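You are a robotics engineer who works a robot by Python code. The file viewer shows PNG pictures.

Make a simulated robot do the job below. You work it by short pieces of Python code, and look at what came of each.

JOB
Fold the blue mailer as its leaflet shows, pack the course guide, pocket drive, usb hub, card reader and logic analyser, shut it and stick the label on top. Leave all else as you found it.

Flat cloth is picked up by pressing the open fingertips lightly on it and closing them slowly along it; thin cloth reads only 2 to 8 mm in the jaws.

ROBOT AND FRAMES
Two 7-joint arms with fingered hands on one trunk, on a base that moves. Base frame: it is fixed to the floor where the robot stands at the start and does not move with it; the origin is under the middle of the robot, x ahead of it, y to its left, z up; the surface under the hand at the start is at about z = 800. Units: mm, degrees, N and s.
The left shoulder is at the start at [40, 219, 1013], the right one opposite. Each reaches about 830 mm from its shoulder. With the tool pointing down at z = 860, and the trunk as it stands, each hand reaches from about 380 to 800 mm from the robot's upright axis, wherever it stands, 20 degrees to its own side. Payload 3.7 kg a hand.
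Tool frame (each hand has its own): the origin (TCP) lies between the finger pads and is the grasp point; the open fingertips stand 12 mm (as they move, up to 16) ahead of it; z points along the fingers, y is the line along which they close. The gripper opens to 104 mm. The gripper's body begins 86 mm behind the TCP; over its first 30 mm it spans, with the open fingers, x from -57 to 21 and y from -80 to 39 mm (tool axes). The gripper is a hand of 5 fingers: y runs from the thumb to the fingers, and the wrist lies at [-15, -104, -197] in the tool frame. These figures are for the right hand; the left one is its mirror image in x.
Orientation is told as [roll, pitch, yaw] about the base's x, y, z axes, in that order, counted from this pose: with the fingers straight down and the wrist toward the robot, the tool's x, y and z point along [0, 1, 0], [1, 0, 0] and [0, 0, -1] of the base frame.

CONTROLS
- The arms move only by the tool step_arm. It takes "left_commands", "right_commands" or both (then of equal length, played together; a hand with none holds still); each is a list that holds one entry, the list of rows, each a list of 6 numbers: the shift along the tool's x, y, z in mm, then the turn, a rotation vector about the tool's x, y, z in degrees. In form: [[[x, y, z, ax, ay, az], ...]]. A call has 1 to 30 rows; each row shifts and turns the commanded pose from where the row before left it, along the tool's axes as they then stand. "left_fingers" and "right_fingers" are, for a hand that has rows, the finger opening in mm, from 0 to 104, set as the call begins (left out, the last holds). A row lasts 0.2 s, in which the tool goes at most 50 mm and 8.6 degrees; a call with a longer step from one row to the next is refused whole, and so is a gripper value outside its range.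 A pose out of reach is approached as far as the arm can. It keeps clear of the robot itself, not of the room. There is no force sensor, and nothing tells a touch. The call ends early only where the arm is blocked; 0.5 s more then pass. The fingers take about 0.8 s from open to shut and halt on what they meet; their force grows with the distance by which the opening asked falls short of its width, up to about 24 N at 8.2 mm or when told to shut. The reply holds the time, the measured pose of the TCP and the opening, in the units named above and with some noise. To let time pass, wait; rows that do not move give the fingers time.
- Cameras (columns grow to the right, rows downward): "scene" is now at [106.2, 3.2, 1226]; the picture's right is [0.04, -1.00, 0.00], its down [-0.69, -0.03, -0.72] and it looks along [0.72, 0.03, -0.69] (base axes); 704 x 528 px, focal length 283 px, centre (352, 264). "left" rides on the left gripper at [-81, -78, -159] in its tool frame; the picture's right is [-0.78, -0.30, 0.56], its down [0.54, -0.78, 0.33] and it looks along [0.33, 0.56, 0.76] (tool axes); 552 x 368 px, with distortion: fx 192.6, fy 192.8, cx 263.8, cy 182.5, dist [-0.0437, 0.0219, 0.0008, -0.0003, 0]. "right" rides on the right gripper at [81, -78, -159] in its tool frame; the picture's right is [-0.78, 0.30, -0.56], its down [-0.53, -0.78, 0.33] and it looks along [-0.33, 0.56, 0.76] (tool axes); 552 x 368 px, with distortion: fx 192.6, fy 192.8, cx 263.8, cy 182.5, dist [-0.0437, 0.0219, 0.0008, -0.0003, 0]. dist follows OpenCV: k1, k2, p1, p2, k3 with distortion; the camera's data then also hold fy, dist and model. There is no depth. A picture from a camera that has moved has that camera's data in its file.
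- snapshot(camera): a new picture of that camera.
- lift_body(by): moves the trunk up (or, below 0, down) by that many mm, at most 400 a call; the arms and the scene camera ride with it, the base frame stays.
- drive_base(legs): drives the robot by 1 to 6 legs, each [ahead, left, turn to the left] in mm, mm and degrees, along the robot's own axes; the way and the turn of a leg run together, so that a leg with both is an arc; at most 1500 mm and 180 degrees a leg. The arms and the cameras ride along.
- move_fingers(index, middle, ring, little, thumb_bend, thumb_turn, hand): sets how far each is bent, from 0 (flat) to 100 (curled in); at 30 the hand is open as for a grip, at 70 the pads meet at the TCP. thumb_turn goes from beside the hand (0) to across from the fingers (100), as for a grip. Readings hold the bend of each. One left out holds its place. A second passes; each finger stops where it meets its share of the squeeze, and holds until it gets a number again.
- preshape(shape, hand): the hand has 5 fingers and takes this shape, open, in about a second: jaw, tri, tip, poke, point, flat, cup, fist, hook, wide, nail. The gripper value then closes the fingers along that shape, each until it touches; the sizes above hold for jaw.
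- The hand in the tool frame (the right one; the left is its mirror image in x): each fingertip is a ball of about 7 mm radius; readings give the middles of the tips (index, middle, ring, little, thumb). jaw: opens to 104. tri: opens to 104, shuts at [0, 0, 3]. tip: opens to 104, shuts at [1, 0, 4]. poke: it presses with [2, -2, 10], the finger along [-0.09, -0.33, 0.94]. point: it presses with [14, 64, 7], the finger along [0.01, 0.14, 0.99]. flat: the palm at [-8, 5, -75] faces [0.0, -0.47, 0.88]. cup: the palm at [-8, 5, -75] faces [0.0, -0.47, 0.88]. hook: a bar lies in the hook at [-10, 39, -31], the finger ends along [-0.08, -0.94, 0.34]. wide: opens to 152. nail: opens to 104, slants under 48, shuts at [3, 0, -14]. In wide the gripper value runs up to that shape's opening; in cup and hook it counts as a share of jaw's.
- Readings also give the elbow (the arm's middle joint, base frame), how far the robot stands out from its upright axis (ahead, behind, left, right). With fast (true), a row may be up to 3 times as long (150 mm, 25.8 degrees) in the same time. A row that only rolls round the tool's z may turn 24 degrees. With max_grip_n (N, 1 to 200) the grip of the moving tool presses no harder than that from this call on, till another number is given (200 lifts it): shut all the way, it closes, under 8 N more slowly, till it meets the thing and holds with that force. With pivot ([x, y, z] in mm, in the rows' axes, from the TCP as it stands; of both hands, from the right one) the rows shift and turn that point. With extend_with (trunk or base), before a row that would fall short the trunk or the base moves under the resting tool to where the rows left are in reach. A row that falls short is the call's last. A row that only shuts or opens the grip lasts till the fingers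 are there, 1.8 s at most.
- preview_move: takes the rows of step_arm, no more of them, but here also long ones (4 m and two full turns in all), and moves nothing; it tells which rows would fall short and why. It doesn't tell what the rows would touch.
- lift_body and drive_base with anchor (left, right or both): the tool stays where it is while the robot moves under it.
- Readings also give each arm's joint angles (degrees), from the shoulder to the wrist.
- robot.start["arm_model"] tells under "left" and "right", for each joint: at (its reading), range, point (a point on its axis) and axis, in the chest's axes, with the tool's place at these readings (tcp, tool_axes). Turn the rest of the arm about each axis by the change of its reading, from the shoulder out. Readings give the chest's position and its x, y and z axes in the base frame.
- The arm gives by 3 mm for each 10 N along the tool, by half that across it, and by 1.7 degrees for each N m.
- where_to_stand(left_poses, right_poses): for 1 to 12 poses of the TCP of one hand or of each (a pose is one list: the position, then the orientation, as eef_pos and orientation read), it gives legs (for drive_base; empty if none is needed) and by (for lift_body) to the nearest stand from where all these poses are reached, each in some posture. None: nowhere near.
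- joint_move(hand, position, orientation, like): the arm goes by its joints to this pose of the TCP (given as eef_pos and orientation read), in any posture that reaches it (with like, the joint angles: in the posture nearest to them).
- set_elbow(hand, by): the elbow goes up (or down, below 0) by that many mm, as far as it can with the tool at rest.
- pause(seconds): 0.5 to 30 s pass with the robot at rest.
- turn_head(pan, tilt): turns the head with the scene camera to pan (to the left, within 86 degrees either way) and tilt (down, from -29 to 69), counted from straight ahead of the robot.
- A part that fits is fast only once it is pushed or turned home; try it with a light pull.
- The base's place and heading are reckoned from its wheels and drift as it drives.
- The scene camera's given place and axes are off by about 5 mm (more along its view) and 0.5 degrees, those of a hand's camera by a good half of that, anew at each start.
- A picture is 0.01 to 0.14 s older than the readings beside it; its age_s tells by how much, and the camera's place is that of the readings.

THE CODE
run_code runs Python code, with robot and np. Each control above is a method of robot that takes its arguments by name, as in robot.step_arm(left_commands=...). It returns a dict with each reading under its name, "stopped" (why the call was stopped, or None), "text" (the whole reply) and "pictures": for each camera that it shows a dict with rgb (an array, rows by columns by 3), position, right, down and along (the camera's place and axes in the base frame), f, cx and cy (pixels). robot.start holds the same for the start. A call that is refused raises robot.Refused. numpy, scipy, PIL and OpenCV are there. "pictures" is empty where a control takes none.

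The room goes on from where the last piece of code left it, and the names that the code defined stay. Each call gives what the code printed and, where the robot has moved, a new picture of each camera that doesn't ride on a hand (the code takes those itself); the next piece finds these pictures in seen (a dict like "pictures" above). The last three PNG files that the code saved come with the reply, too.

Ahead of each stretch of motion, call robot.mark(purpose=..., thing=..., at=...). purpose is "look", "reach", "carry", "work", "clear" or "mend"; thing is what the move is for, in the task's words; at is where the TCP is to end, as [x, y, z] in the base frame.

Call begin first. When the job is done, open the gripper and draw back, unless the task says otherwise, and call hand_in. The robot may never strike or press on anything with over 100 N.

Request:
begin()

```text
The code runs in /workdir/runs/start0.
time_s: 0.0
left_eef_pos: [441.9, 218.2, 921.4]
left_orientation: [0.1, 0.1, 0.1]
left_finger_gap: 103.7
left_shape: jaw
left_bend: [30.0, 30.0, 30.0, 30.0, 30.0, 97.0]
left_fingertips: [[-6.1, 57.8, 3.3], [11.1, 58.6, 3.8], [28.0, 60.1, -0.2], [42.6, 57.6, -18.9], [-0.1, -58.9, 2.2]]
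left_joint angles: [-25.4, 133.2, 34.9, 125.7, 86.0, -51.8, 71.1]
left_elbow: [151.5, 441.9, 1209.6]
right_eef_pos: [451.7, -194.6, 935.9]
right_orientation: [0.0, 0.0, 0.0]
right_finger_gap: 103.8
right_shape: jaw
right_bend: [30.0, 30.0, 30.0, 30.0, 30.0, 97.0]
right_fingertips: [[6.3, 58.3, 2.3], [-10.9, 59.2, 4.6], [-28.2, 59.1, -0.2], [-43.3, 57.7, -19.5], [0.1, -59.0, 3.0]]
right_joint angles: [78.1, 48.1, -49.4, 122.6, -116.1, 105.8, -120.6]
right_elbow: [259.1, -446.6, 978.4]
trunk travel left (down, up): [-250.0, 221.0]
robot x, y, heading: [-3.8, -1.8, -0.0]
stands out: [528.0, 419.0, 519.0, 520.0]
chest position: [1.5, 0.5, 1012.1]
chest axes: [[1.0, 0.0, -0.001], [0.0, 1.0, -0.0001], [0.001, 0.0001, 1.0]]
head pan, tilt: [2.1, 43.6]
at 0 s; pictures: scene
```

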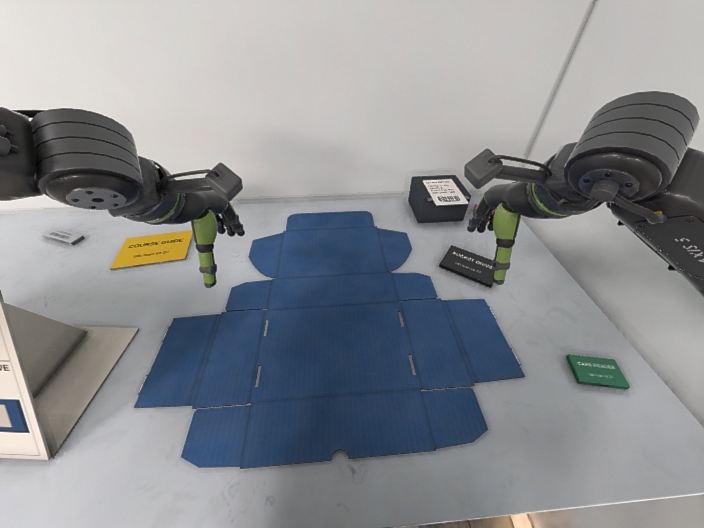

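```python
import cv2, json
from PIL import Image
print(robot.start.keys())
print(robot.start['text'])
print(json.dumps(robot.start['arm_model'], default=str))
p=robot.start['pictures']['scene']
print({k:v for k,v in p.items() if k!='rgb'})
def save(pic,name,scale=2,crop=None):
    im=pic['rgb'] if isinstance(pic,dict) else pic
    if crop: im=im[crop[1]:crop[3],crop[0]:crop[2]]
    im=cv2.resize(im,None,fx=scale,fy=scale,interpolation=cv2.INTER_CUBIC)
    Image.fromarray(im).save(name)
save(p,'s0.png',2)
l=robot.snapshot(camera='left'); r=robot.snapshot(camera='right')
print(l.keys(), l['text'])
save(l['pictures']['left'],'l0.png',2); save(r['pictures']['right'],'r0.png',2)
print({k:v for k,v in l['pictures']['left'].items() if k!='rgb'})
```

```text
dict_keys(['stopped', 'text', 'time_s', 'left_eef_pos', 'left_orientation', 'left_finger_gap', 'left_shape', 'left_bend', 'left_fingertips', 'left_joint angles', 'left_elbow', 'right_eef_pos', 'right_orientation', 'right_finger_gap', 'right_shape', 'right_bend', 'right_fingertips', 'right_joint angles', 'right_elbow', 'trunk travel left (down, up)', 'robot x, y, heading', 'stands out', 'chest position', 'chest axes', 'head pan, tilt', 'pictures', 'arm_model'])
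time_s: 0.0
left_eef_pos: [441.9, 218.2, 921.4]
left_orientation: [0.1, 0.1, 0.1]
left_finger_gap: 103.7
left_shape: jaw
left_bend: [30.0, 30.0, 30.0, 30.0, 30.0, 97.0]
left_fingertips: [[-6.1, 57.8, 3.3], [11.1, 58.6, 3.8], [28.0, 60.1, -0.2], [42.6, 57.6, -18.9], [-0.1, -58.9, 2.2]]
left_joint angles: [-25.4, 133.2, 34.9, 125.7, 86.0, -51.8, 71.1]
left_elbow: [151.5, 441.9, 1209.6]
right_eef_pos: [451.7, -194.6, 935.9]
right_orientation: [0.0, 0.0, 0.0]
right_finger_gap: 103.8
right_shape: jaw
right_bend: [30.0, 30.0, 30.0, 30.0, 30.0, 97.0]
right_fingertips: [[6.3, 58.3, 2.3], [-10.9, 59.2, 4.6], [-28.2, 59.1, -0.2], [-43.3, 57.7, -19.5], [0.1, -59.0, 3.0]]
right_joint angles: [78.1, 48.1, -49.4, 122.6, -116.1, 105.8, -120.6]
right_elbow: [259.1, -446.6, 978.4]
trunk travel left (down, up): [-250.0, 221.0]
robot x, y, heading: [-3.8, -1.8, -0.0]
stands out: [528.0, 419.0, 519.0, 520.0]
chest position: [1.5, 0.5, 1012.1]
chest axes: [[1.0, 0.0, -0.001], [0.0, 1.0, -0.0001], [0.001, 0.0001, 1.0]]
head pan, tilt: [2.1, 43.6]
{"left": {"at": [-25.42, 133.24, 34.86, 125.66, 86.04, -51.78, 71.13], "range": [[-66.0, 170.0], [-23.0, 147.0], [-147.0, 147.0], [2.0, 144.0], [-164.0, 164.0], [-115.0, 115.0], [-172.0, 172.0]], "point": [[39.0, 150.6, 0.6], [39.0, 219.1, 0.6], [66.9, 288.4, 59.6], [150.5, 442.3, 197.5], [219.9, 380.0, 175.9], [334.7, 232.1, 108.1], [367.8, 232.1, 64.2]], "axis": [[0.0, -1.0, -0.0001], [0.9036, 0.0, -0.4283], [-0.2934, -0.7284, -0.6191], [0.2605, 0.5622, -0.7849], [-0.5763, 0.7428, 0.3408], [-0.7548, -0.3239, -0.5704], [-0.6027, -0.0008, 0.798]], "slides": [false, false, false, false, false, false, false], "tcp": [439.4, 217.2, -89.1], "tool_axes": [[-0.001, 1.0, 0.0003], [1.0, 0.001, 0.0011], [0.0011, 0.0003, -1.0]]}, "right": {"at": [78.08, 48.11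, -49.39, 122.57, -116.09, 105.8, -120.63], "range": [[-66.0, 170.0], [-23.0, 147.0], [-147.0, 147.0], [2.0, 144.0], [-164.0, 164.0], [-115.0, 115.0], [-172.0, 172.0]], "point": [[39.0, -150.7, 0.6], [39.0, -219.2, 0.6], [101.2, -290.0, -12.5], [260.0, -445.2, -32.5], [299.7, -374.7, 18.8], [344.9, -209.9, 120.9], [378.1, -209.9, 77.1]], "axis": [[0.0, -1.0, -0.0001], [-0.2056, 0.0001, -0.9786], [0.6535, -0.7444, -0.1373], [-0.3181, -0.4347, 0.8425], [0.2271, 0.8279, 0.5129], [-0.6867, 0.5096, -0.5185], [0.6026, 0.0002, -0.798]], "slides": [false, false, false, false, false, false, false], "tcp": [449.6, -194.8, -76.2], "tool_axes": [[0.0, 1.0, 0.0002], [1.0, 0.0, 0.001], [0.001, 0.0002, -1.0]]}}
{'position': array([ 106.2,    3.2, 1226. ]), 'right': array([ 0.0372, -0.9993,  0.    ]), 'down': array([-0.6896, -0.0257, -0.7238]), 'along': array([ 0.7233,  0.0269, -0.69  ]), 'f': 282.7, 'cx': 352.0, 'cy': 264.0, 'age_s': 0.048}
dict_keys(['stopped', 'text', 'taken', 'pictures']) taken
{'position': array([ 363.5,  136. , 1080.6]), 'right': array([-0.2956, -0.7758, -0.5576]), 'down': array([-0.7774,  0.5345, -0.3316]), 'along': array([ 0.5552,  0.3354, -0.7611]), 'f': 192.6, 'cx': 263.8, 'cy': 182.5, 'fy': 192.8, 'dist': array([-0.0437,  0.0219,  0.0008, -0.0003,  0.    ]), 'model': 'radial', 'age_s': 0.043}
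at 0 s; pictures: s0.png, l0.png, r0.png
```

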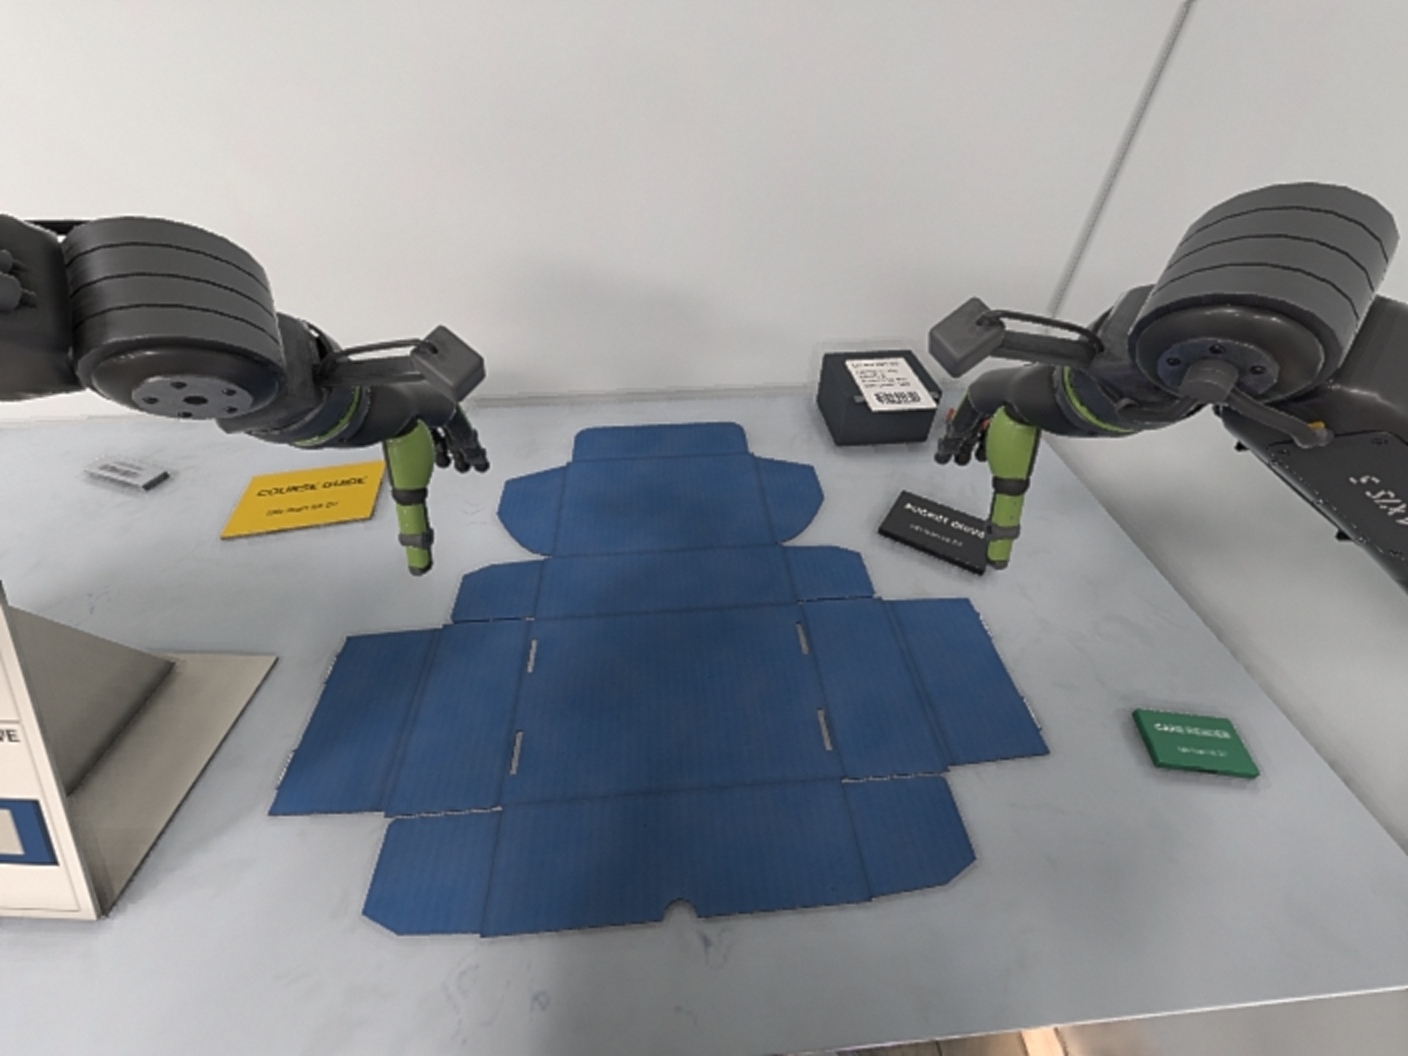

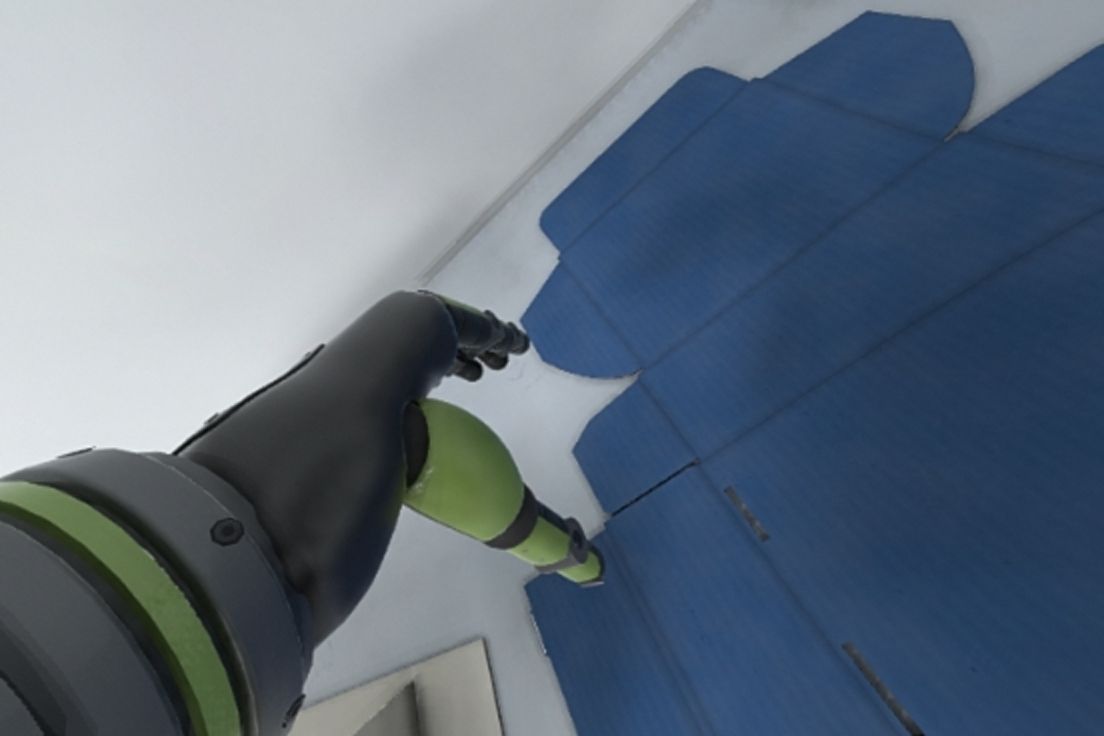

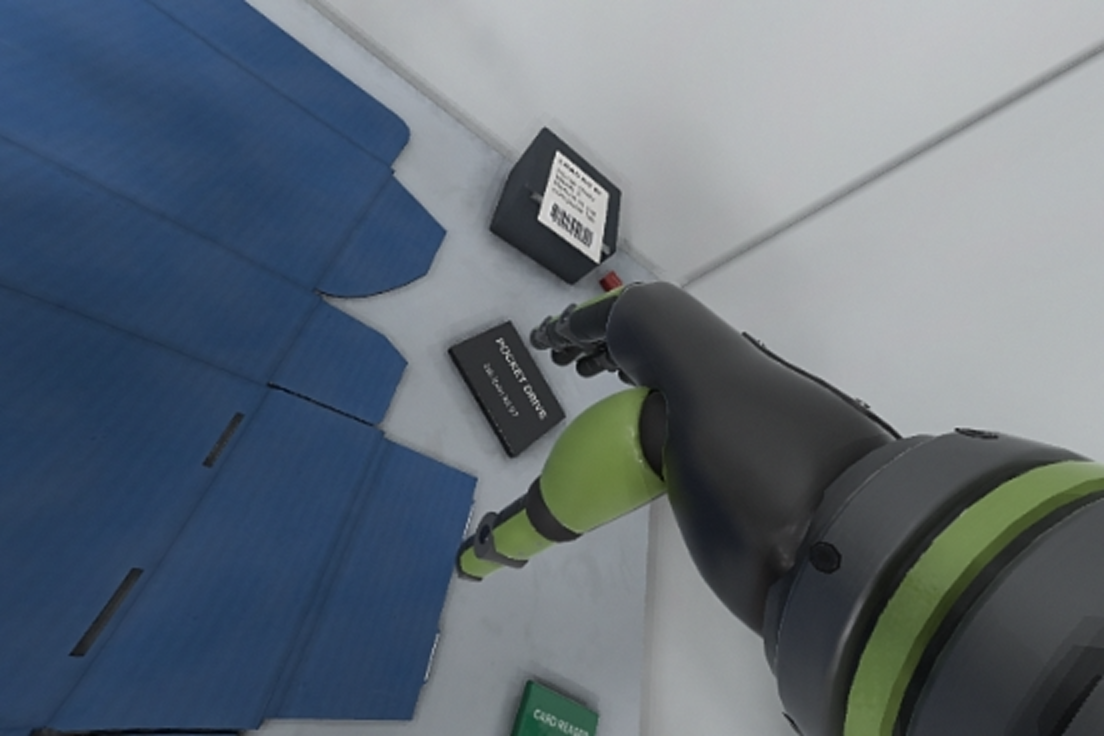

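```python
robot.mark(purpose="look", thing="leaflet", at=[441.9,218.2,921.4])
r=robot.turn_head(pan=55, tilt=45)
print(r['text'])
p1=r['pictures']['scene']
save(p1,'s1.png',2)
```

```text
time_s: 1.6
left_eef_pos: [441.8, 218.3, 921.4]
left_orientation: [0.1, 0.1, 0.1]
left_finger_gap: 103.7
left_shape: jaw
left_bend: [30.0, 30.0, 30.0, 30.0, 30.0, 97.0]
left_fingertips: [[-6.1, 57.8, 3.3], [11.1, 58.6, 3.8], [28.0, 60.1, -0.2], [42.6, 57.6, -18.9], [-0.1, -58.9, 2.2]]
left_joint angles: [-25.4, 133.3, 34.9, 125.6, 86.1, -51.8, 71.1]
left_elbow: [151.5, 441.9, 1209.6]
right_eef_pos: [451.6, -194.5, 935.9]
right_orientation: [0.0, 0.0, 0.0]
right_finger_gap: 103.8
right_shape: jaw
right_bend: [30.0, 30.0, 30.0, 30.0, 30.0, 97.0]
right_fingertips: [[6.3, 58.3, 2.3], [-10.9, 59.2, 4.6], [-28.2, 59.1, -0.2], [-43.3, 57.7, -19.5], [0.1, -59.0, 3.0]]
right_joint angles: [78.1, 48.1, -49.4, 122.5, -116.0, 105.8, -120.6]
right_elbow: [259.1, -446.6, 978.4]
trunk travel left (down, up): [-250.0, 221.0]
robot x, y, heading: [-3.8, -1.8, -0.0]
stands out: [527.0, 419.0, 519.0, 520.0]
chest position: [1.5, 0.5, 1012.1]
chest axes: [[1.0, 0.0, -0.001], [0.0, 1.0, -0.0001], [0.001, 0.0001, 1.0]]
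head pan, tilt: [55.1, 44.9]
Traceback (most recent call last):
  File "code2", line 5, in <module>
    p1=r['pictures']['scene']
       ~~~~~~~~~~~~~^^^^^^^^^
KeyError: 'scene'
at 2 s; pictures: scene
```

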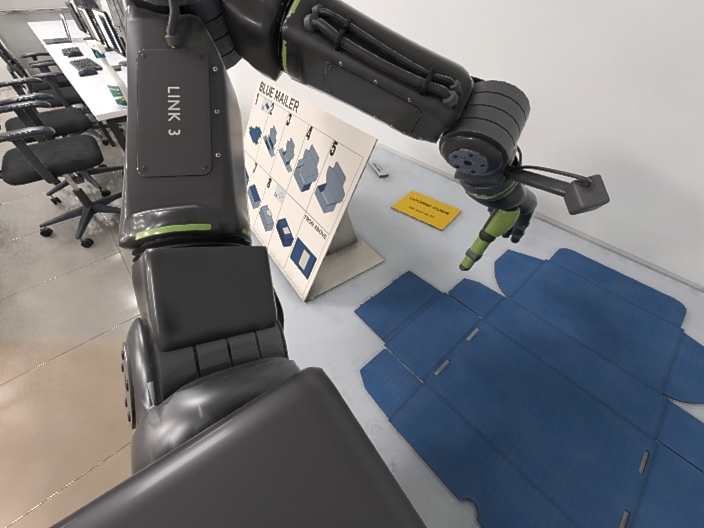

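```python
def snap(cam): return robot.snapshot(camera=cam)['pictures'][cam]
def avg(cam,n=6):
    ps=[snap(cam) for _ in range(n)]
    q=dict(ps[-1]); q['rgb']=np.mean([x['rgb'].astype(float) for x in ps],0).round().astype(np.uint8)
    return q
p1=avg('scene')
save(p1,'s1.png',5,crop=(220,60,420,320))
```

```text
at 2 s; pictures: s1.png
```

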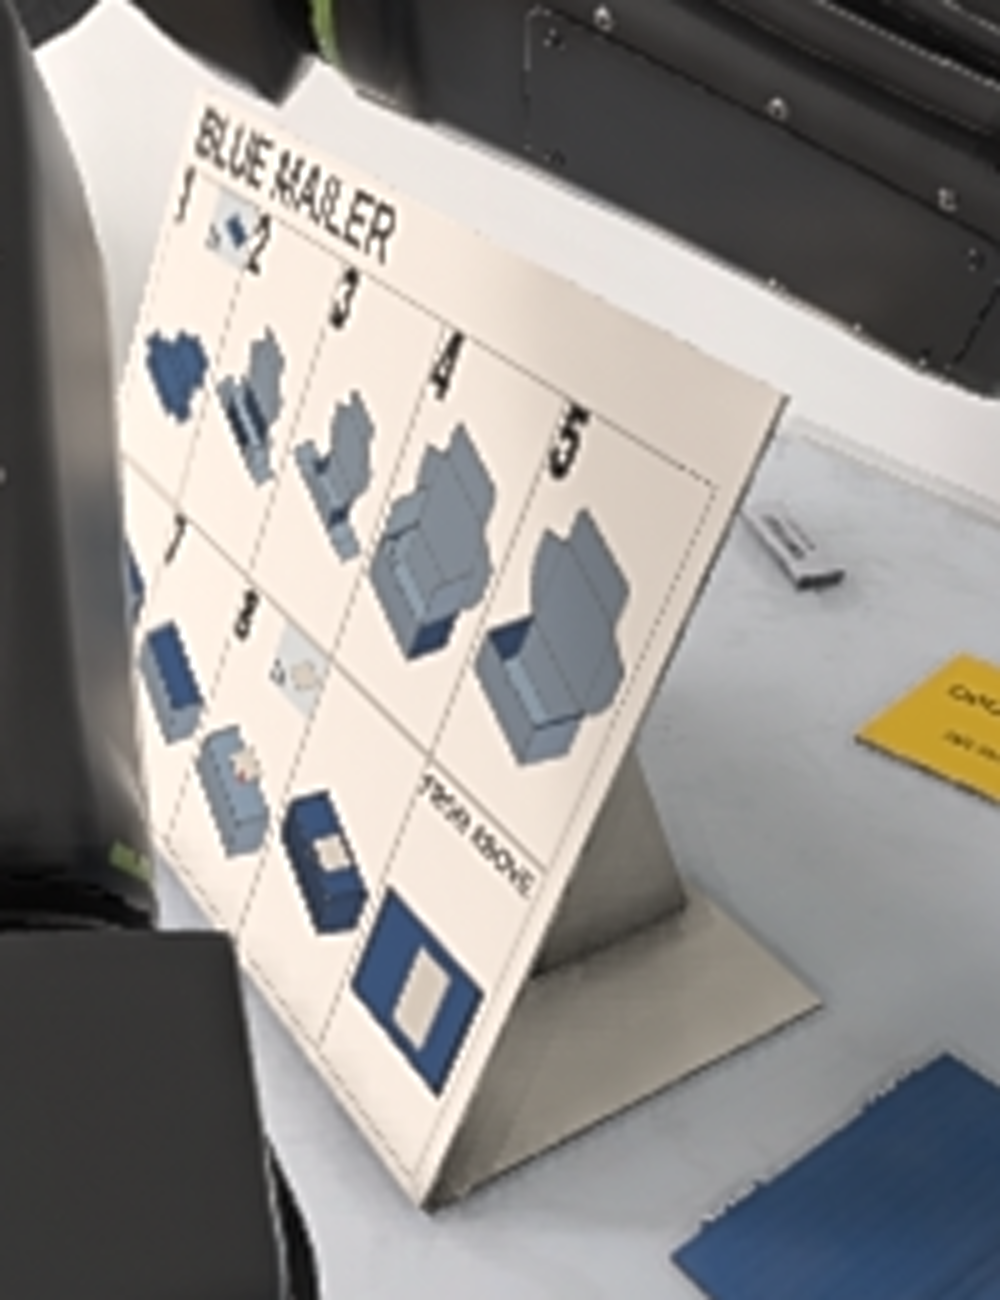

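```python
def c2p(pts,crop,s): return np.array([[crop[0]+(x+.5)/s-.5,crop[1]+(y+.5)/s-.5] for x,y in pts],np.float32)
src=c2p([(190,165),(718,488),(415,1180),(165,850)],(220,60),5)
dst=np.array([[100,150],[1500,150],[1500,950],[380,950]],np.float32)
H=cv2.getPerspectiveTransform(src,dst)
w=cv2.warpPerspective(p1['rgb'],H,(1600,1000),flags=cv2.INTER_CUBIC)
Image.fromarray(w).save('leaf.png')
def ray(p,u,v):
    if 'dist' in p:
        K=np.array([[p['f'],0,p['cx']],[0,p['fy'],p['cy']],[0,0,1]])
        x,y=cv2.undistortPointsIter(np.array([[[u,v]]],float),K,np.array(p['dist']),None,None,(3,100,1e-9))[0,0]
    else: x,y=(u-p['cx'])/p['f'],(v-p['cy'])/p['f']
    d=x*p['right']+y*p['down']+p['along']; return d/np.linalg.norm(d)
def onz(p,u,v,z=800):
    d=ray(p,u,v); return p['position']+d*(z-p['position'][2])/d[2]
def proj(p,P):
    P=np.atleast_2d(np.array(P,float))-p['position']
    x=P@p['right']/(P@p['along']); y=P@p['down']/(P@p['along'])
    if 'dist' in p:
        k1,k2,a,b,k3=p['dist']; r2=x*x+y*y; s=1+k1*r2+k2*r2*r2+k3*r2**3
        x,y=x*s+2*a*x*y+b*(r2+2*x*x), y*s+a*(r2+2*y*y)+2*b*x*y
        return np.c_[x*p['f']+p['cx'],y*p['fy']+p['cy']]
    return np.c_[x*p['f']+p['cx'],y*p['f']+p['cy']]
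def tri(obs):
    A=np.zeros((3,3)); b=np.zeros(3)
    for p,u,v in obs:
        d=ray(p,u,v); M=np.eye(3)-np.outer(d,d); A+=M; b+=M@p['position']
    X=np.linalg.solve(A,b)
    return X,[float(np.linalg.norm(np.cross(X-p['position'],ray(p,u,v)))) for p,u,v in obs]
def ortho(p,x0,x1,y0,y1,z=800,s=2,grid=50):
    xs=np.arange(x1,x0,-1/s); ys=np.arange(y1,y0,-1/s)
    X,Y=np.meshgrid(xs,ys,indexing='ij')
    P=np.c_[X.ravel(),Y.ravel(),np.full(X.size,z)]
    uv=proj(p,P).reshape(*X.shape,2).astype(np.float32)
    uv[((P-p['position'])@p['along']<0).reshape(X.shape)]=-10
    im=cv2.remap(p['rgb'],uv[...,0],uv[...,1],cv2.INTER_CUBIC)
    if grid:
        for x in range(int(np.ceil(x0/grid))*grid,int(x1),grid):
            r=int((x1-x)*s); im[r:r+1,::4]=(255,0,0); cv2.putText(im,str(x),(2,r-2),0,.45,(255,0,0),1)
        for y in range(int(np.ceil(y0/grid))*grid,int(y1),grid):
            c=int((y1-y)*s); im[::4,c:c+1]=(255,0,0); cv2.putText(im,str(y),(c+2,12),0,.45,(255,0,0),1)
    return im
p0=robot.start['pictures']['scene']
pl0=avg('left'); pr0=avg('right')
Image.fromarray(ortho(p0,150,900,-520,700,s=1.3)).save('o0.png')
Image.fromarray(ortho(p1,150,900,-320,900,s=1.3)).save('o1.png')
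```

```text
at 2 s; pictures: leaf.png, o0.png, o1.png
```

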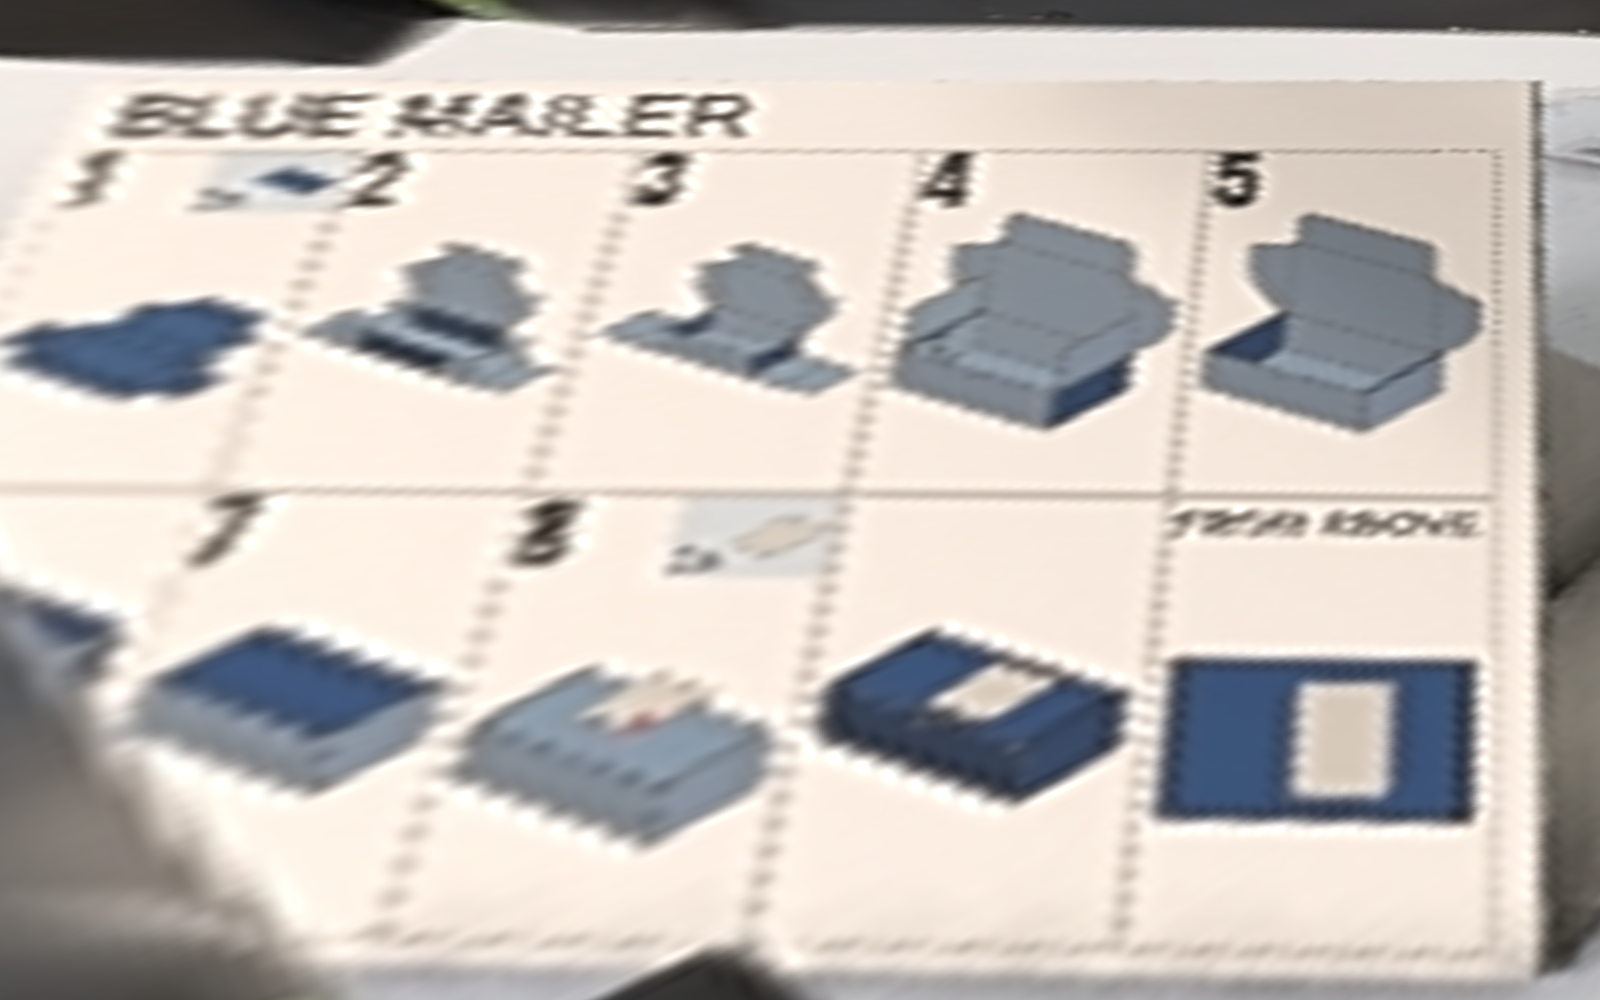

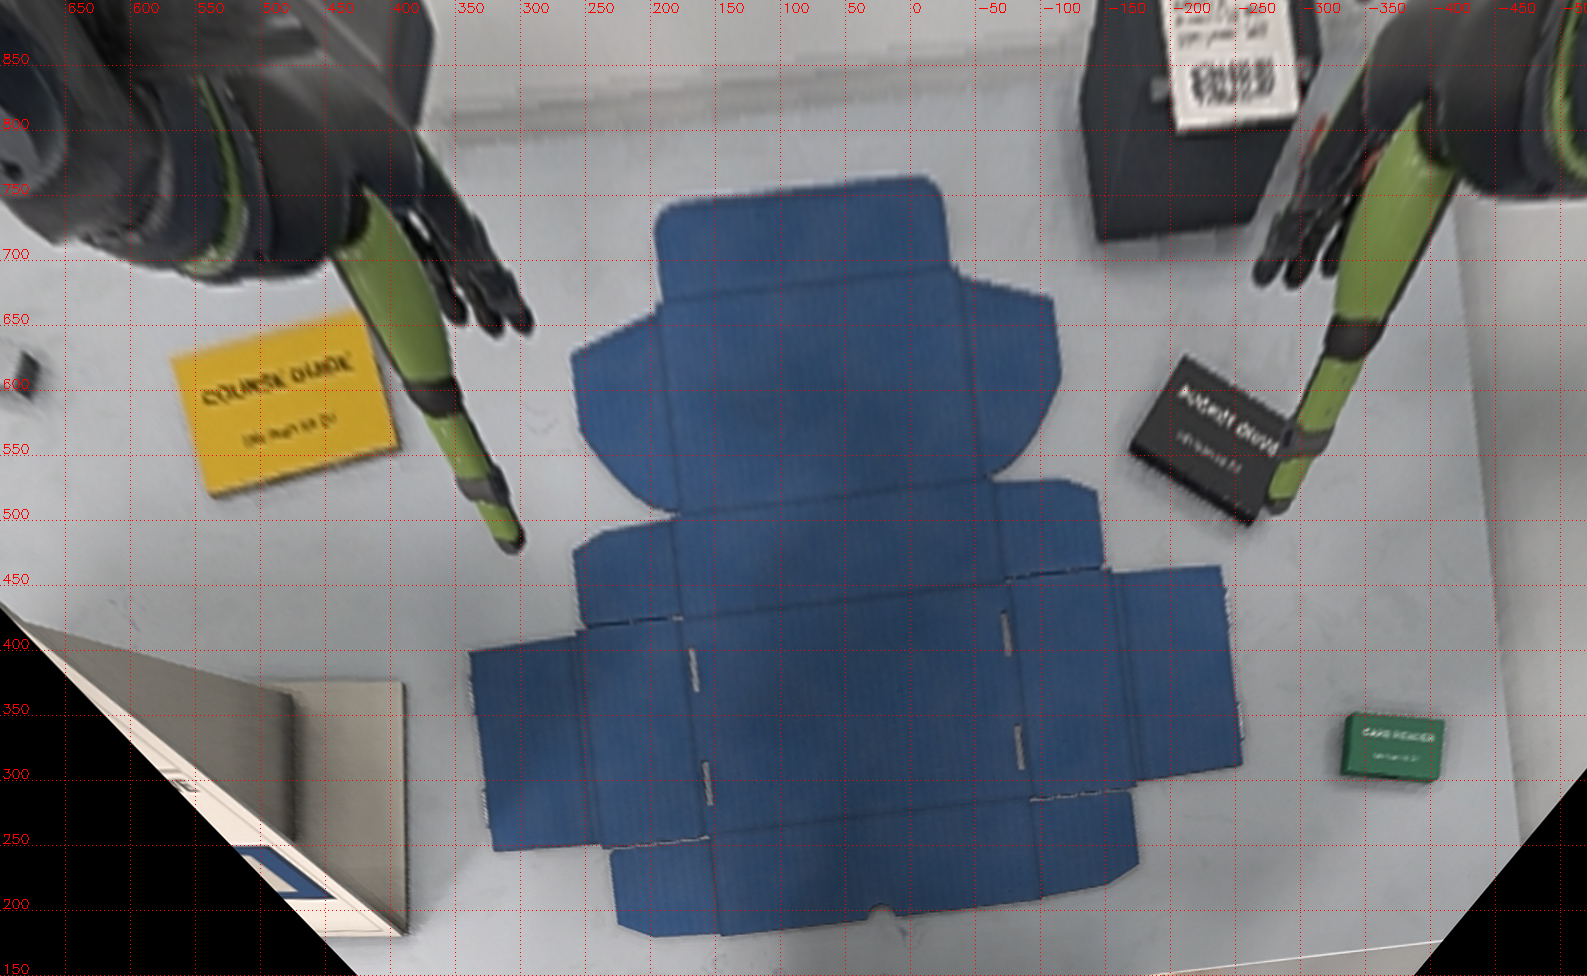

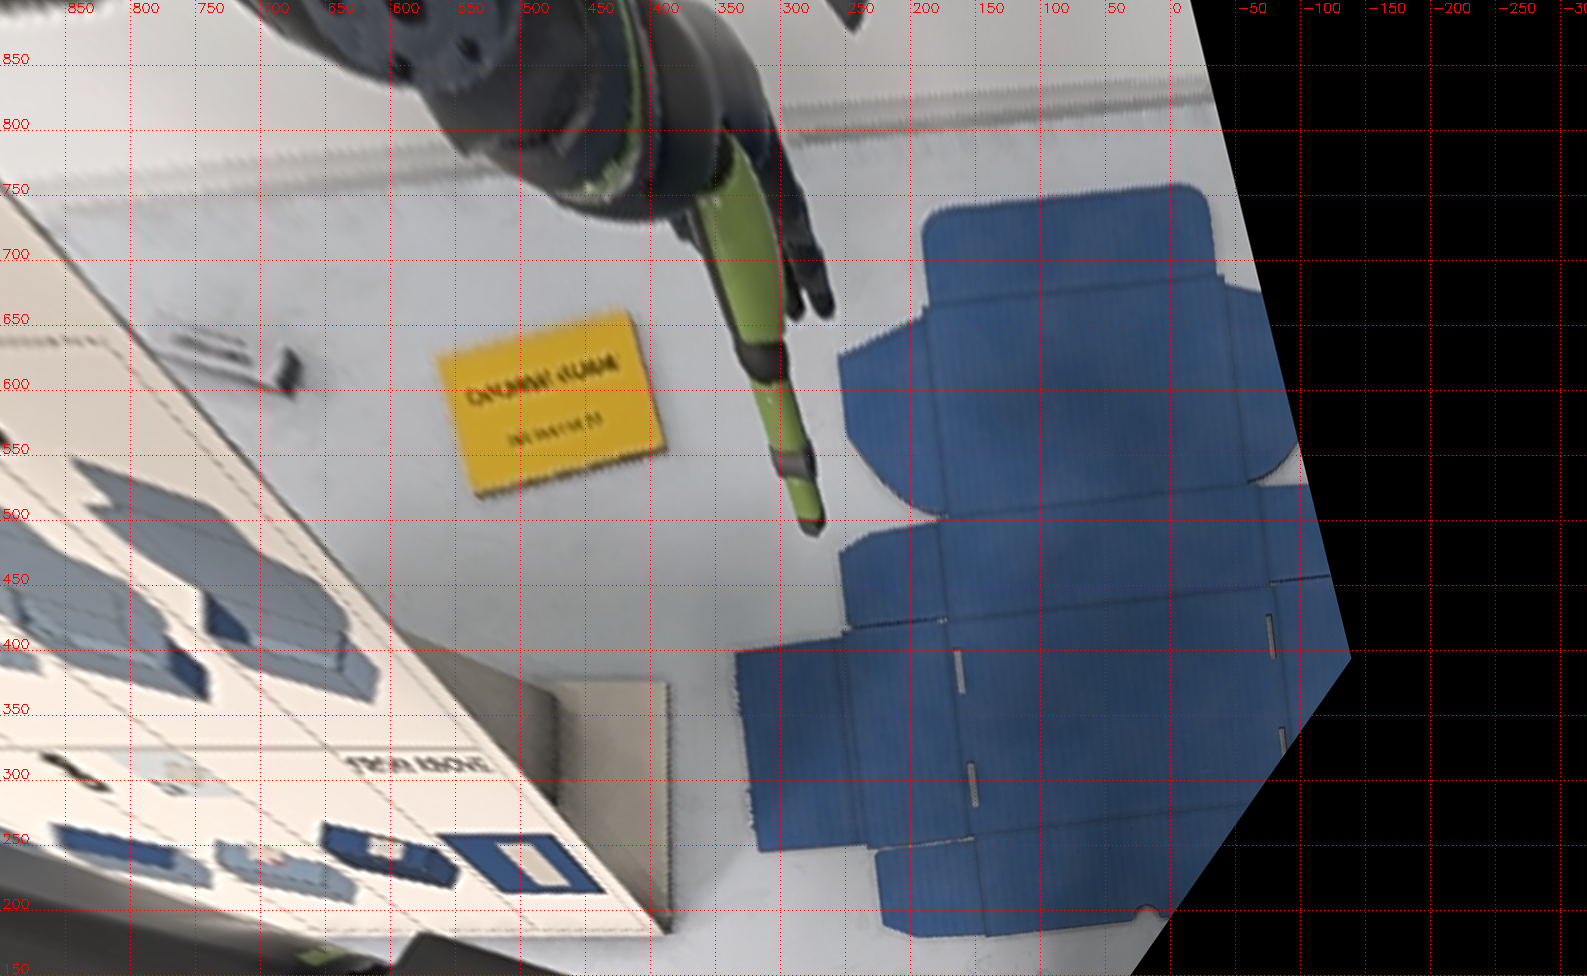

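```python
Image.fromarray(ortho(pl0,200,850,-200,450,s=1.6)).save('ol.png')
Image.fromarray(ortho(pr0,200,900,-480,200,s=1.6)).save('or.png')
save(p0,'s0c.png',3.5,crop=(120,195,540,480))
```

```text
at 2 s; pictures: ol.png, or.png, s0c.png
```

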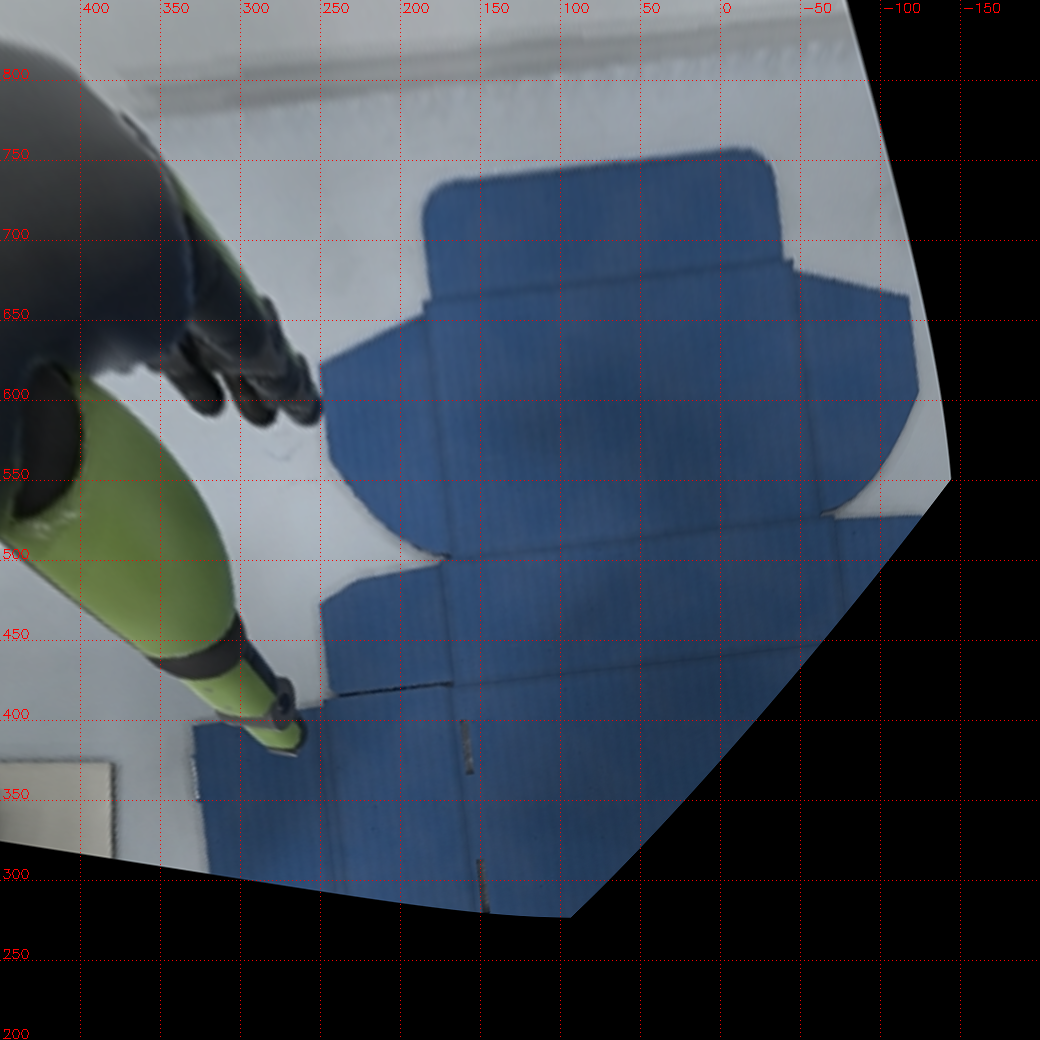

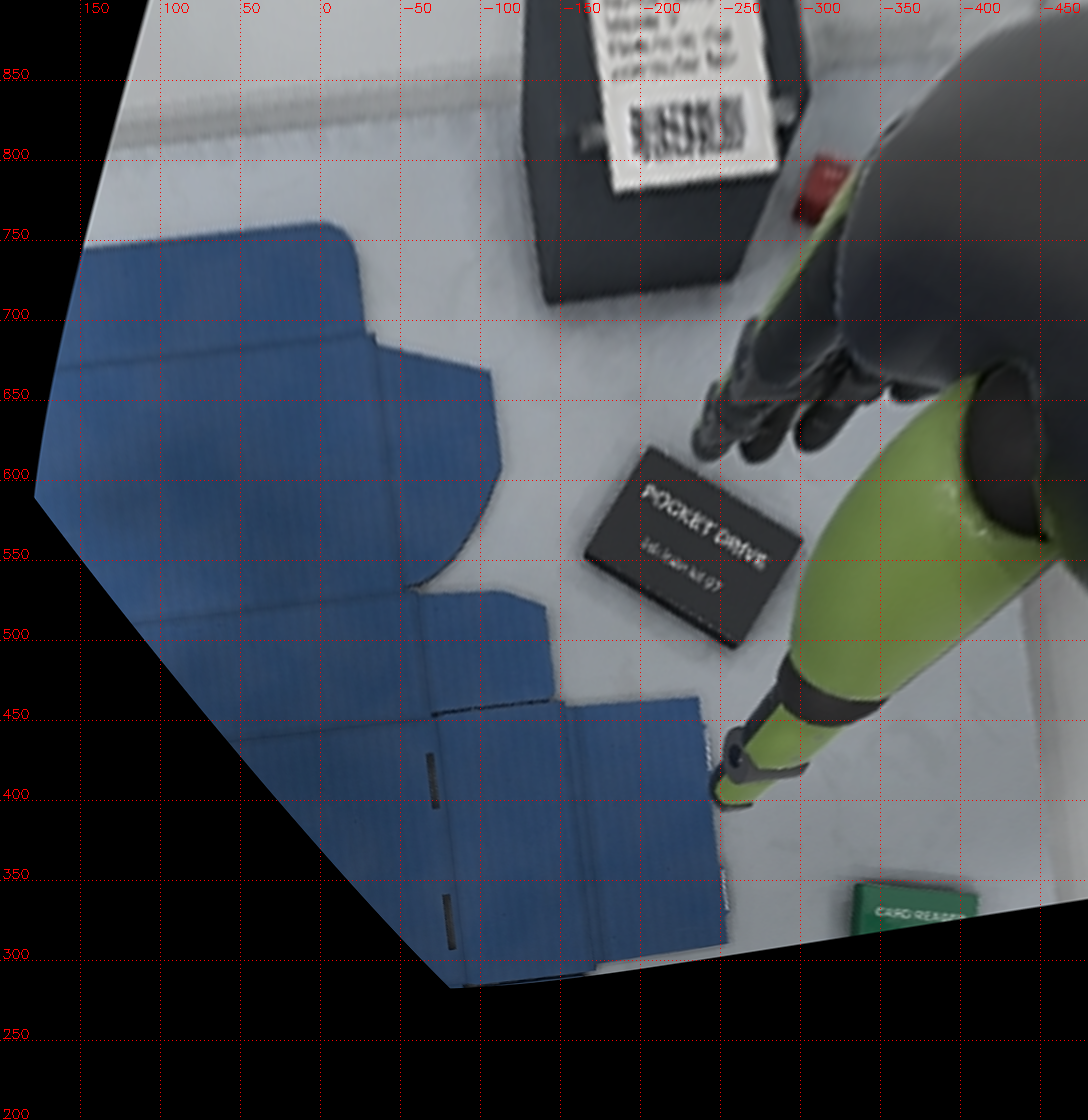

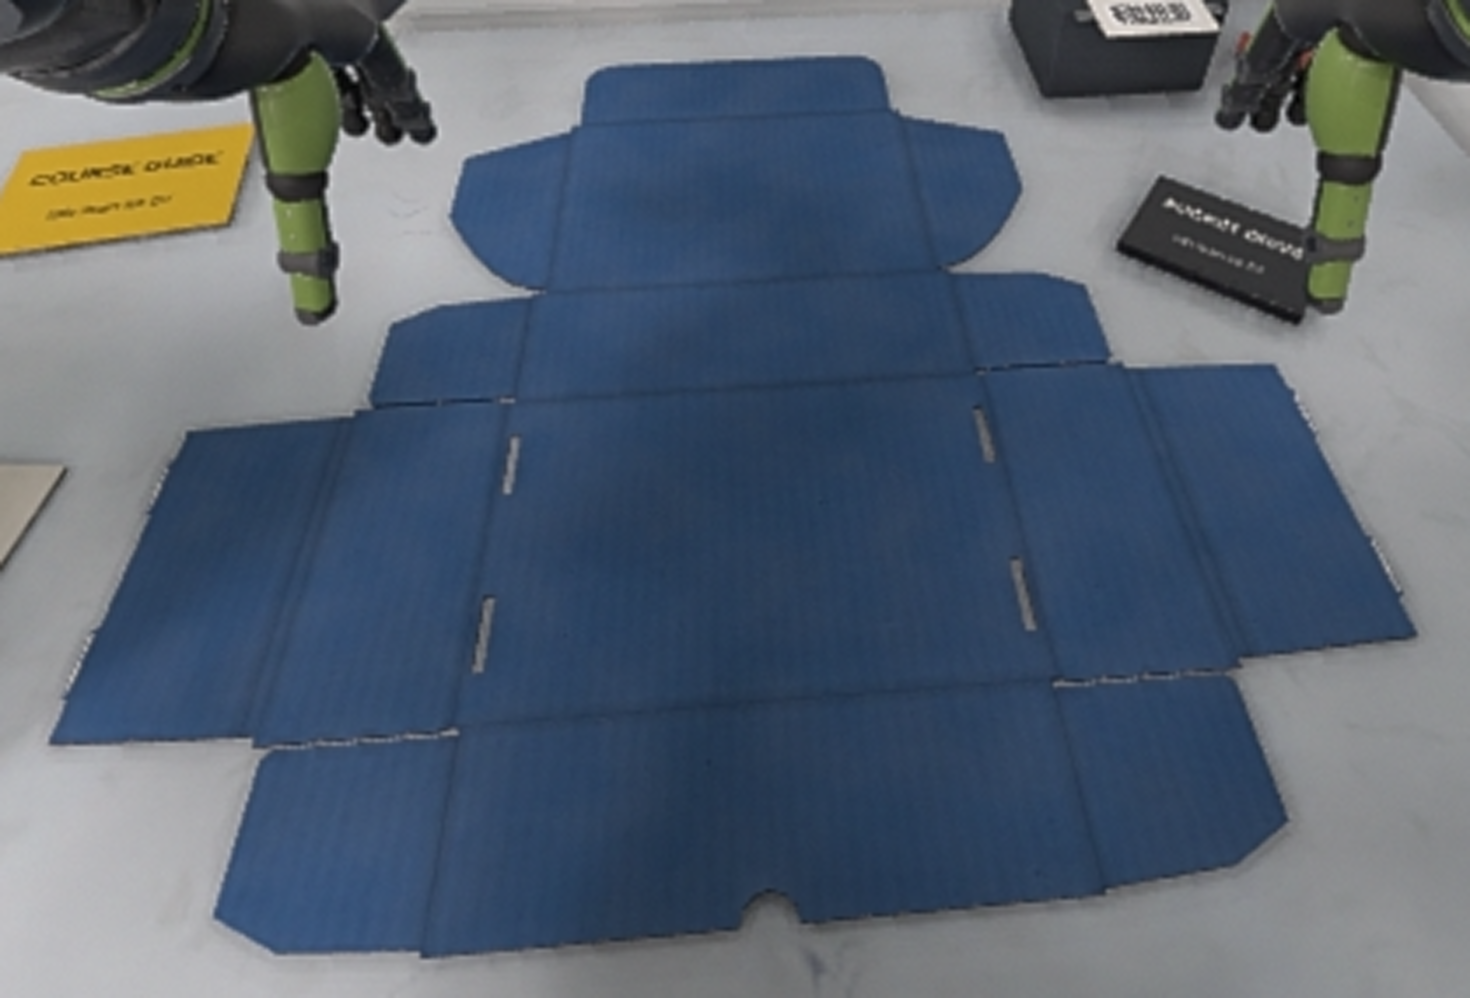

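```python
import time
from scipy.spatial.transform import Rotation as Rot
from scipy.optimize import least_squares
AM=robot.start['arm_model']
R0=np.array([[0,1,0],[1,0,0],[0,0,-1]],float).T
def ori2R(o): return Rot.from_euler('xyz',o,degrees=True).as_matrix()@R0
def R2ori(R): return Rot.from_matrix(R@R0.T).as_euler('xyz',degrees=True)
def rod(a,t):
    K=np.array([[0,-a[2],a[1]],[a[2],0,-a[0]],[-a[1],a[0],0]]); return np.eye(3)+np.sin(t)*K+(1-np.cos(t))*K@K
def fk(h,q,full=False):
    m=AM[h]; R=np.eye(3); t=np.zeros(3); pts=[]; axs=[]
    for i in range(7):
        a=np.array(m['axis'][i]); a=a/np.linalg.norm(a); p=np.array(m['point'][i])
        pts.append(R@p+t); axs.append(R@a)
        Ri=rod(a,np.radians(q[i]-m['at'][i]))
        t=R@(p-Ri@p)+t; R=R@Ri
    P=R@np.array(m['tcp'])+t; RR=R@np.array(m['tool_axes']).T
    return (P,RR,np.array(pts),np.array(axs)) if full else (P,RR)
for h in ['left','right']:
    P,R,pts,axs=fk(h,[0,0,0,0,0,0,0],True); print(h,P.round(),pts.round(),axs.round(2),R.round(2))
# leaflet geometry from its picture
for nm,(u,v) in dict(br=(428,1208)).items():
    uv=c2p([(u,v)],(220,60),5)[0]; print(nm,onz(p1,*uv))
B=onz(p1,*c2p([(428,1208)],(220,60),5)[0])
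d=ray(p1,*c2p([(783,397)],(220,60),5)[0]); T=p1['position']+d*(B[1]-p1['position'][1])/d[1]; print('top right',T)
n=np.cross(T-B,[0,1,0]); d=ray(p1,*c2p([(200,90)],(220,60),5)[0]); print('top left',p1['position']+d*((B-p1['position'])@n)/(d@n))
print(p1['position'])
```

```text
left [   5.  204. -830.] [[  39.  151.    1.]
 [  39.  219.    1.]
 [  39.  219.  -95.]
 [  59.  219. -317.]
 [  39.  219. -410.]
 [  40.  219. -609.]
 [  40.  219. -664.]] [[ 0. -1. -0.]
 [ 1. -0.  0.]
 [-0. -0.  1.]
 [-0. -1. -0.]
 [-0. -0.  1.]
 [ 0. -1. -0.]
 [-0. -0.  1.]] [[-0.   0.8 -0.6]
 [ 1.   0.   0. ]
 [ 0.  -0.6 -0.8]]
right [   4. -204. -830.] [[  39. -151.    1.]
 [  39. -219.    1.]
 [  39. -219.  -95.]
 [  59. -219. -317.]
 [  39. -219. -410.]
 [  40. -219. -609.]
 [  40. -219. -664.]] [[ 0. -1. -0.]
 [-1.  0. -0.]
 [ 0.  0. -1.]
 [-0. -1. -0.]
 [ 0.  0. -1.]
 [ 0. -1. -0.]
 [ 0.  0. -1.]] [[-0.   0.8 -0.6]
 [ 1.   0.   0. ]
 [ 0.  -0.6 -0.8]]
br [183.50253513 386.48794209 800.        ]
top right [ 332.91068212  386.48794209 1065.12054159]
top left [ 333.80682249  822.3300036  1066.71071741]
[  69.2   68.9 1224. ]
at 2 s; pictures: none, as the robot has not moved
```

```python
def ik(h,P,R,q0,iters=60,margin=3):
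    rg=np.array(AM[h]['range']); lo=rg[:,0]+margin; hi=rg[:,1]-margin
    q=np.clip(np.array(q0,float),lo,hi)
    for it in range(iters):
        p,r,pts,axs=fk(h,q,True)
        e=np.r_[P-p,200*Rot.from_matrix(R@r.T).as_rotvec()]
        if np.linalg.norm(e)<.3: break
        J=np.vstack([np.cross(axs,p-pts).T,200*axs.T])
        free=np.ones(7,bool)
        for k in range(3):
            Jf=J*free; dq=np.degrees(Jf.T@np.linalg.solve(Jf@Jf.T+100*np.eye(6),e))
            bad=((q>=hi-1e-6)&(dq>0))|((q<=lo+1e-6)&(dq<0))
            if not (bad&free).any(): break
            free&=~bad
        m=np.abs(dq).max()
        if m>20: dq*=20/m
        q=np.clip(q+dq,lo,hi)
    return q,np.linalg.norm(e)
rng=np.random.default_rng(0)
def reach(h,P,R,n=6):
    rg=np.array(AM[h]['range'])
    for k in range(n):
        q0=[AM[h]['at'],[30,40,0,90,0,-30,0]][k] if k<2 else rng.uniform(rg[:,0],rg[:,1])*.7
        q,e=ik(h,np.array(P,float),R,q0,40)
        if e<1: return q
    return None
t=time.time()
for lift in [0,120,220]:
  for yaw in [0,45,90]:
    s=''
    for y in [100,-100,-280]:
        s+=' y%4d:'%y
        for x in [300,380,460,540,620,700]:
            q=reach('right',[x,y,815-1012-lift],ori2R([0,0,yaw]),3)
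            s+='#' if q is not None else '.'
    print(lift,yaw,s)
print(time.time()-t)
for lift in [0,120,220]:
    print(lift,ik('right',np.array([450,-100,815-1012-lift]),ori2R([0,0,0]),AM['right']['at']),ik('right',np.array([450,-100,815-1012-lift]),ori2R([0,0,0]),[30,40,0,90,0,-30,0]))
```

```text
0 0  y 100:#####. y-100:.##### y-280:.#####
0 45  y 100:#####. y-100:.##### y-280:#####.
0 90  y 100:####.. y-100:#####. y-280:####..
120 0  y 100:#####. y-100:.##### y-280:.#####
120 45  y 100:#####. y-100:.##### y-280:#####.
120 90  y 100:####.. y-100:#####. y-280:####..
220 0  y 100:#####. y-100:###### y-280:######
220 45  y 100:#####. y-100:#####. y-280:#####.
220 90  y 100:####.. y-100:####.. y-280:####..
7.988887310028076
0 (array([  67.59170008,   35.29623942,  -64.9729215 ,  123.71616175,
       -136.74027393,  101.21543748, -107.43384278]), np.float64(0.006234305227140177)) (array([  52.75606648,   26.73285901,  -47.6292093 ,  123.70881724,
         31.95302125, -111.32705722,   58.99511751]), np.float64(0.1376046848663957))
120 (array([  52.79679106,   36.38697025,  -71.85321436,  118.85017773,
       -154.0536068 ,   88.46559445, -106.93989143]), np.float64(0.0021216800953826973)) (array([ 15.61179526,   2.68655208, -23.31802898, 118.84659966,
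        -6.02322103, -98.11087729,  21.87316431]), np.float64(0.08055583694805371))
220 (array([  57.02126179,   35.60696893,  -93.45104128,  107.94415849,
       -161.        ,   72.3228022 ,  -93.02188711]), np.float64(0.08448950373045909)) (array([  5.29134803,   0.99898539, -20.82777266, 107.93809224,
       -10.16744766, -77.90582602,  20.56725566]), np.float64(0.0030511189439210054))
at 2 s; pictures: none, as the robot has not moved
```

```python
robot.mark(purpose="reach", thing="blue mailer", at=[275,254,921])
r=robot.drive_base(legs=[[-140,-8,6.7]])
print(r['text'])
p2=avg('scene'); pl2=avg('left'); pr2=avg('right')
save(p2,'s2.png',2); save(pl2,'l2.png',2); save(pr2,'r2.png',2)
```

```text
time_s: 3.4
left_eef_pos: [274.3, 251.6, 922.0]
left_orientation: [-0.1, 0.1, 7.1]
left_finger_gap: 103.5
left_shape: jaw
left_bend: [30.0, 30.0, 30.0, 30.0, 30.0, 97.0]
left_fingertips: [[-6.1, 57.8, 3.3], [11.1, 58.6, 3.8], [28.0, 60.1, -0.2], [42.6, 57.6, -18.9], [-0.1, -58.9, 2.2]]
left_joint angles: [-25.4, 133.2, 34.9, 125.7, 86.1, -51.8, 71.1]
left_elbow: [-39.7, 440.8, 1209.9]
right_eef_pos: [333.8, -155.4, 935.5]
right_orientation: [-0.1, 0.0, 6.9]
right_finger_gap: 103.9
right_shape: jaw
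right_bend: [30.0, 30.0, 30.0, 30.0, 30.0, 97.0]
right_fingertips: [[6.3, 58.3, 2.3], [-10.9, 59.2, 4.6], [-28.2, 59.1, -0.2], [-43.3, 57.7, -19.5], [0.1, -59.0, 3.0]]
right_joint angles: [78.1, 48.1, -49.4, 122.6, -116.0, 105.8, -120.6]
right_elbow: [176.4, -424.9, 979.7]
trunk travel left (down, up): [-250.0, 221.0]
robot x, y, heading: [-141.0, -20.8, 7.0]
stands out: [527.0, 419.0, 519.0, 520.0]
chest position: [-138.3, -16.6, 1012.6]
chest axes: [[0.9927, 0.1208, -0.0002], [-0.1208, 0.9927, -0.0001], [0.0002, 0.0001, 1.0]]
head pan, tilt: [55.1, 44.9]
at 3 s; pictures: scene, s2.png, l2.png, r2.png
```

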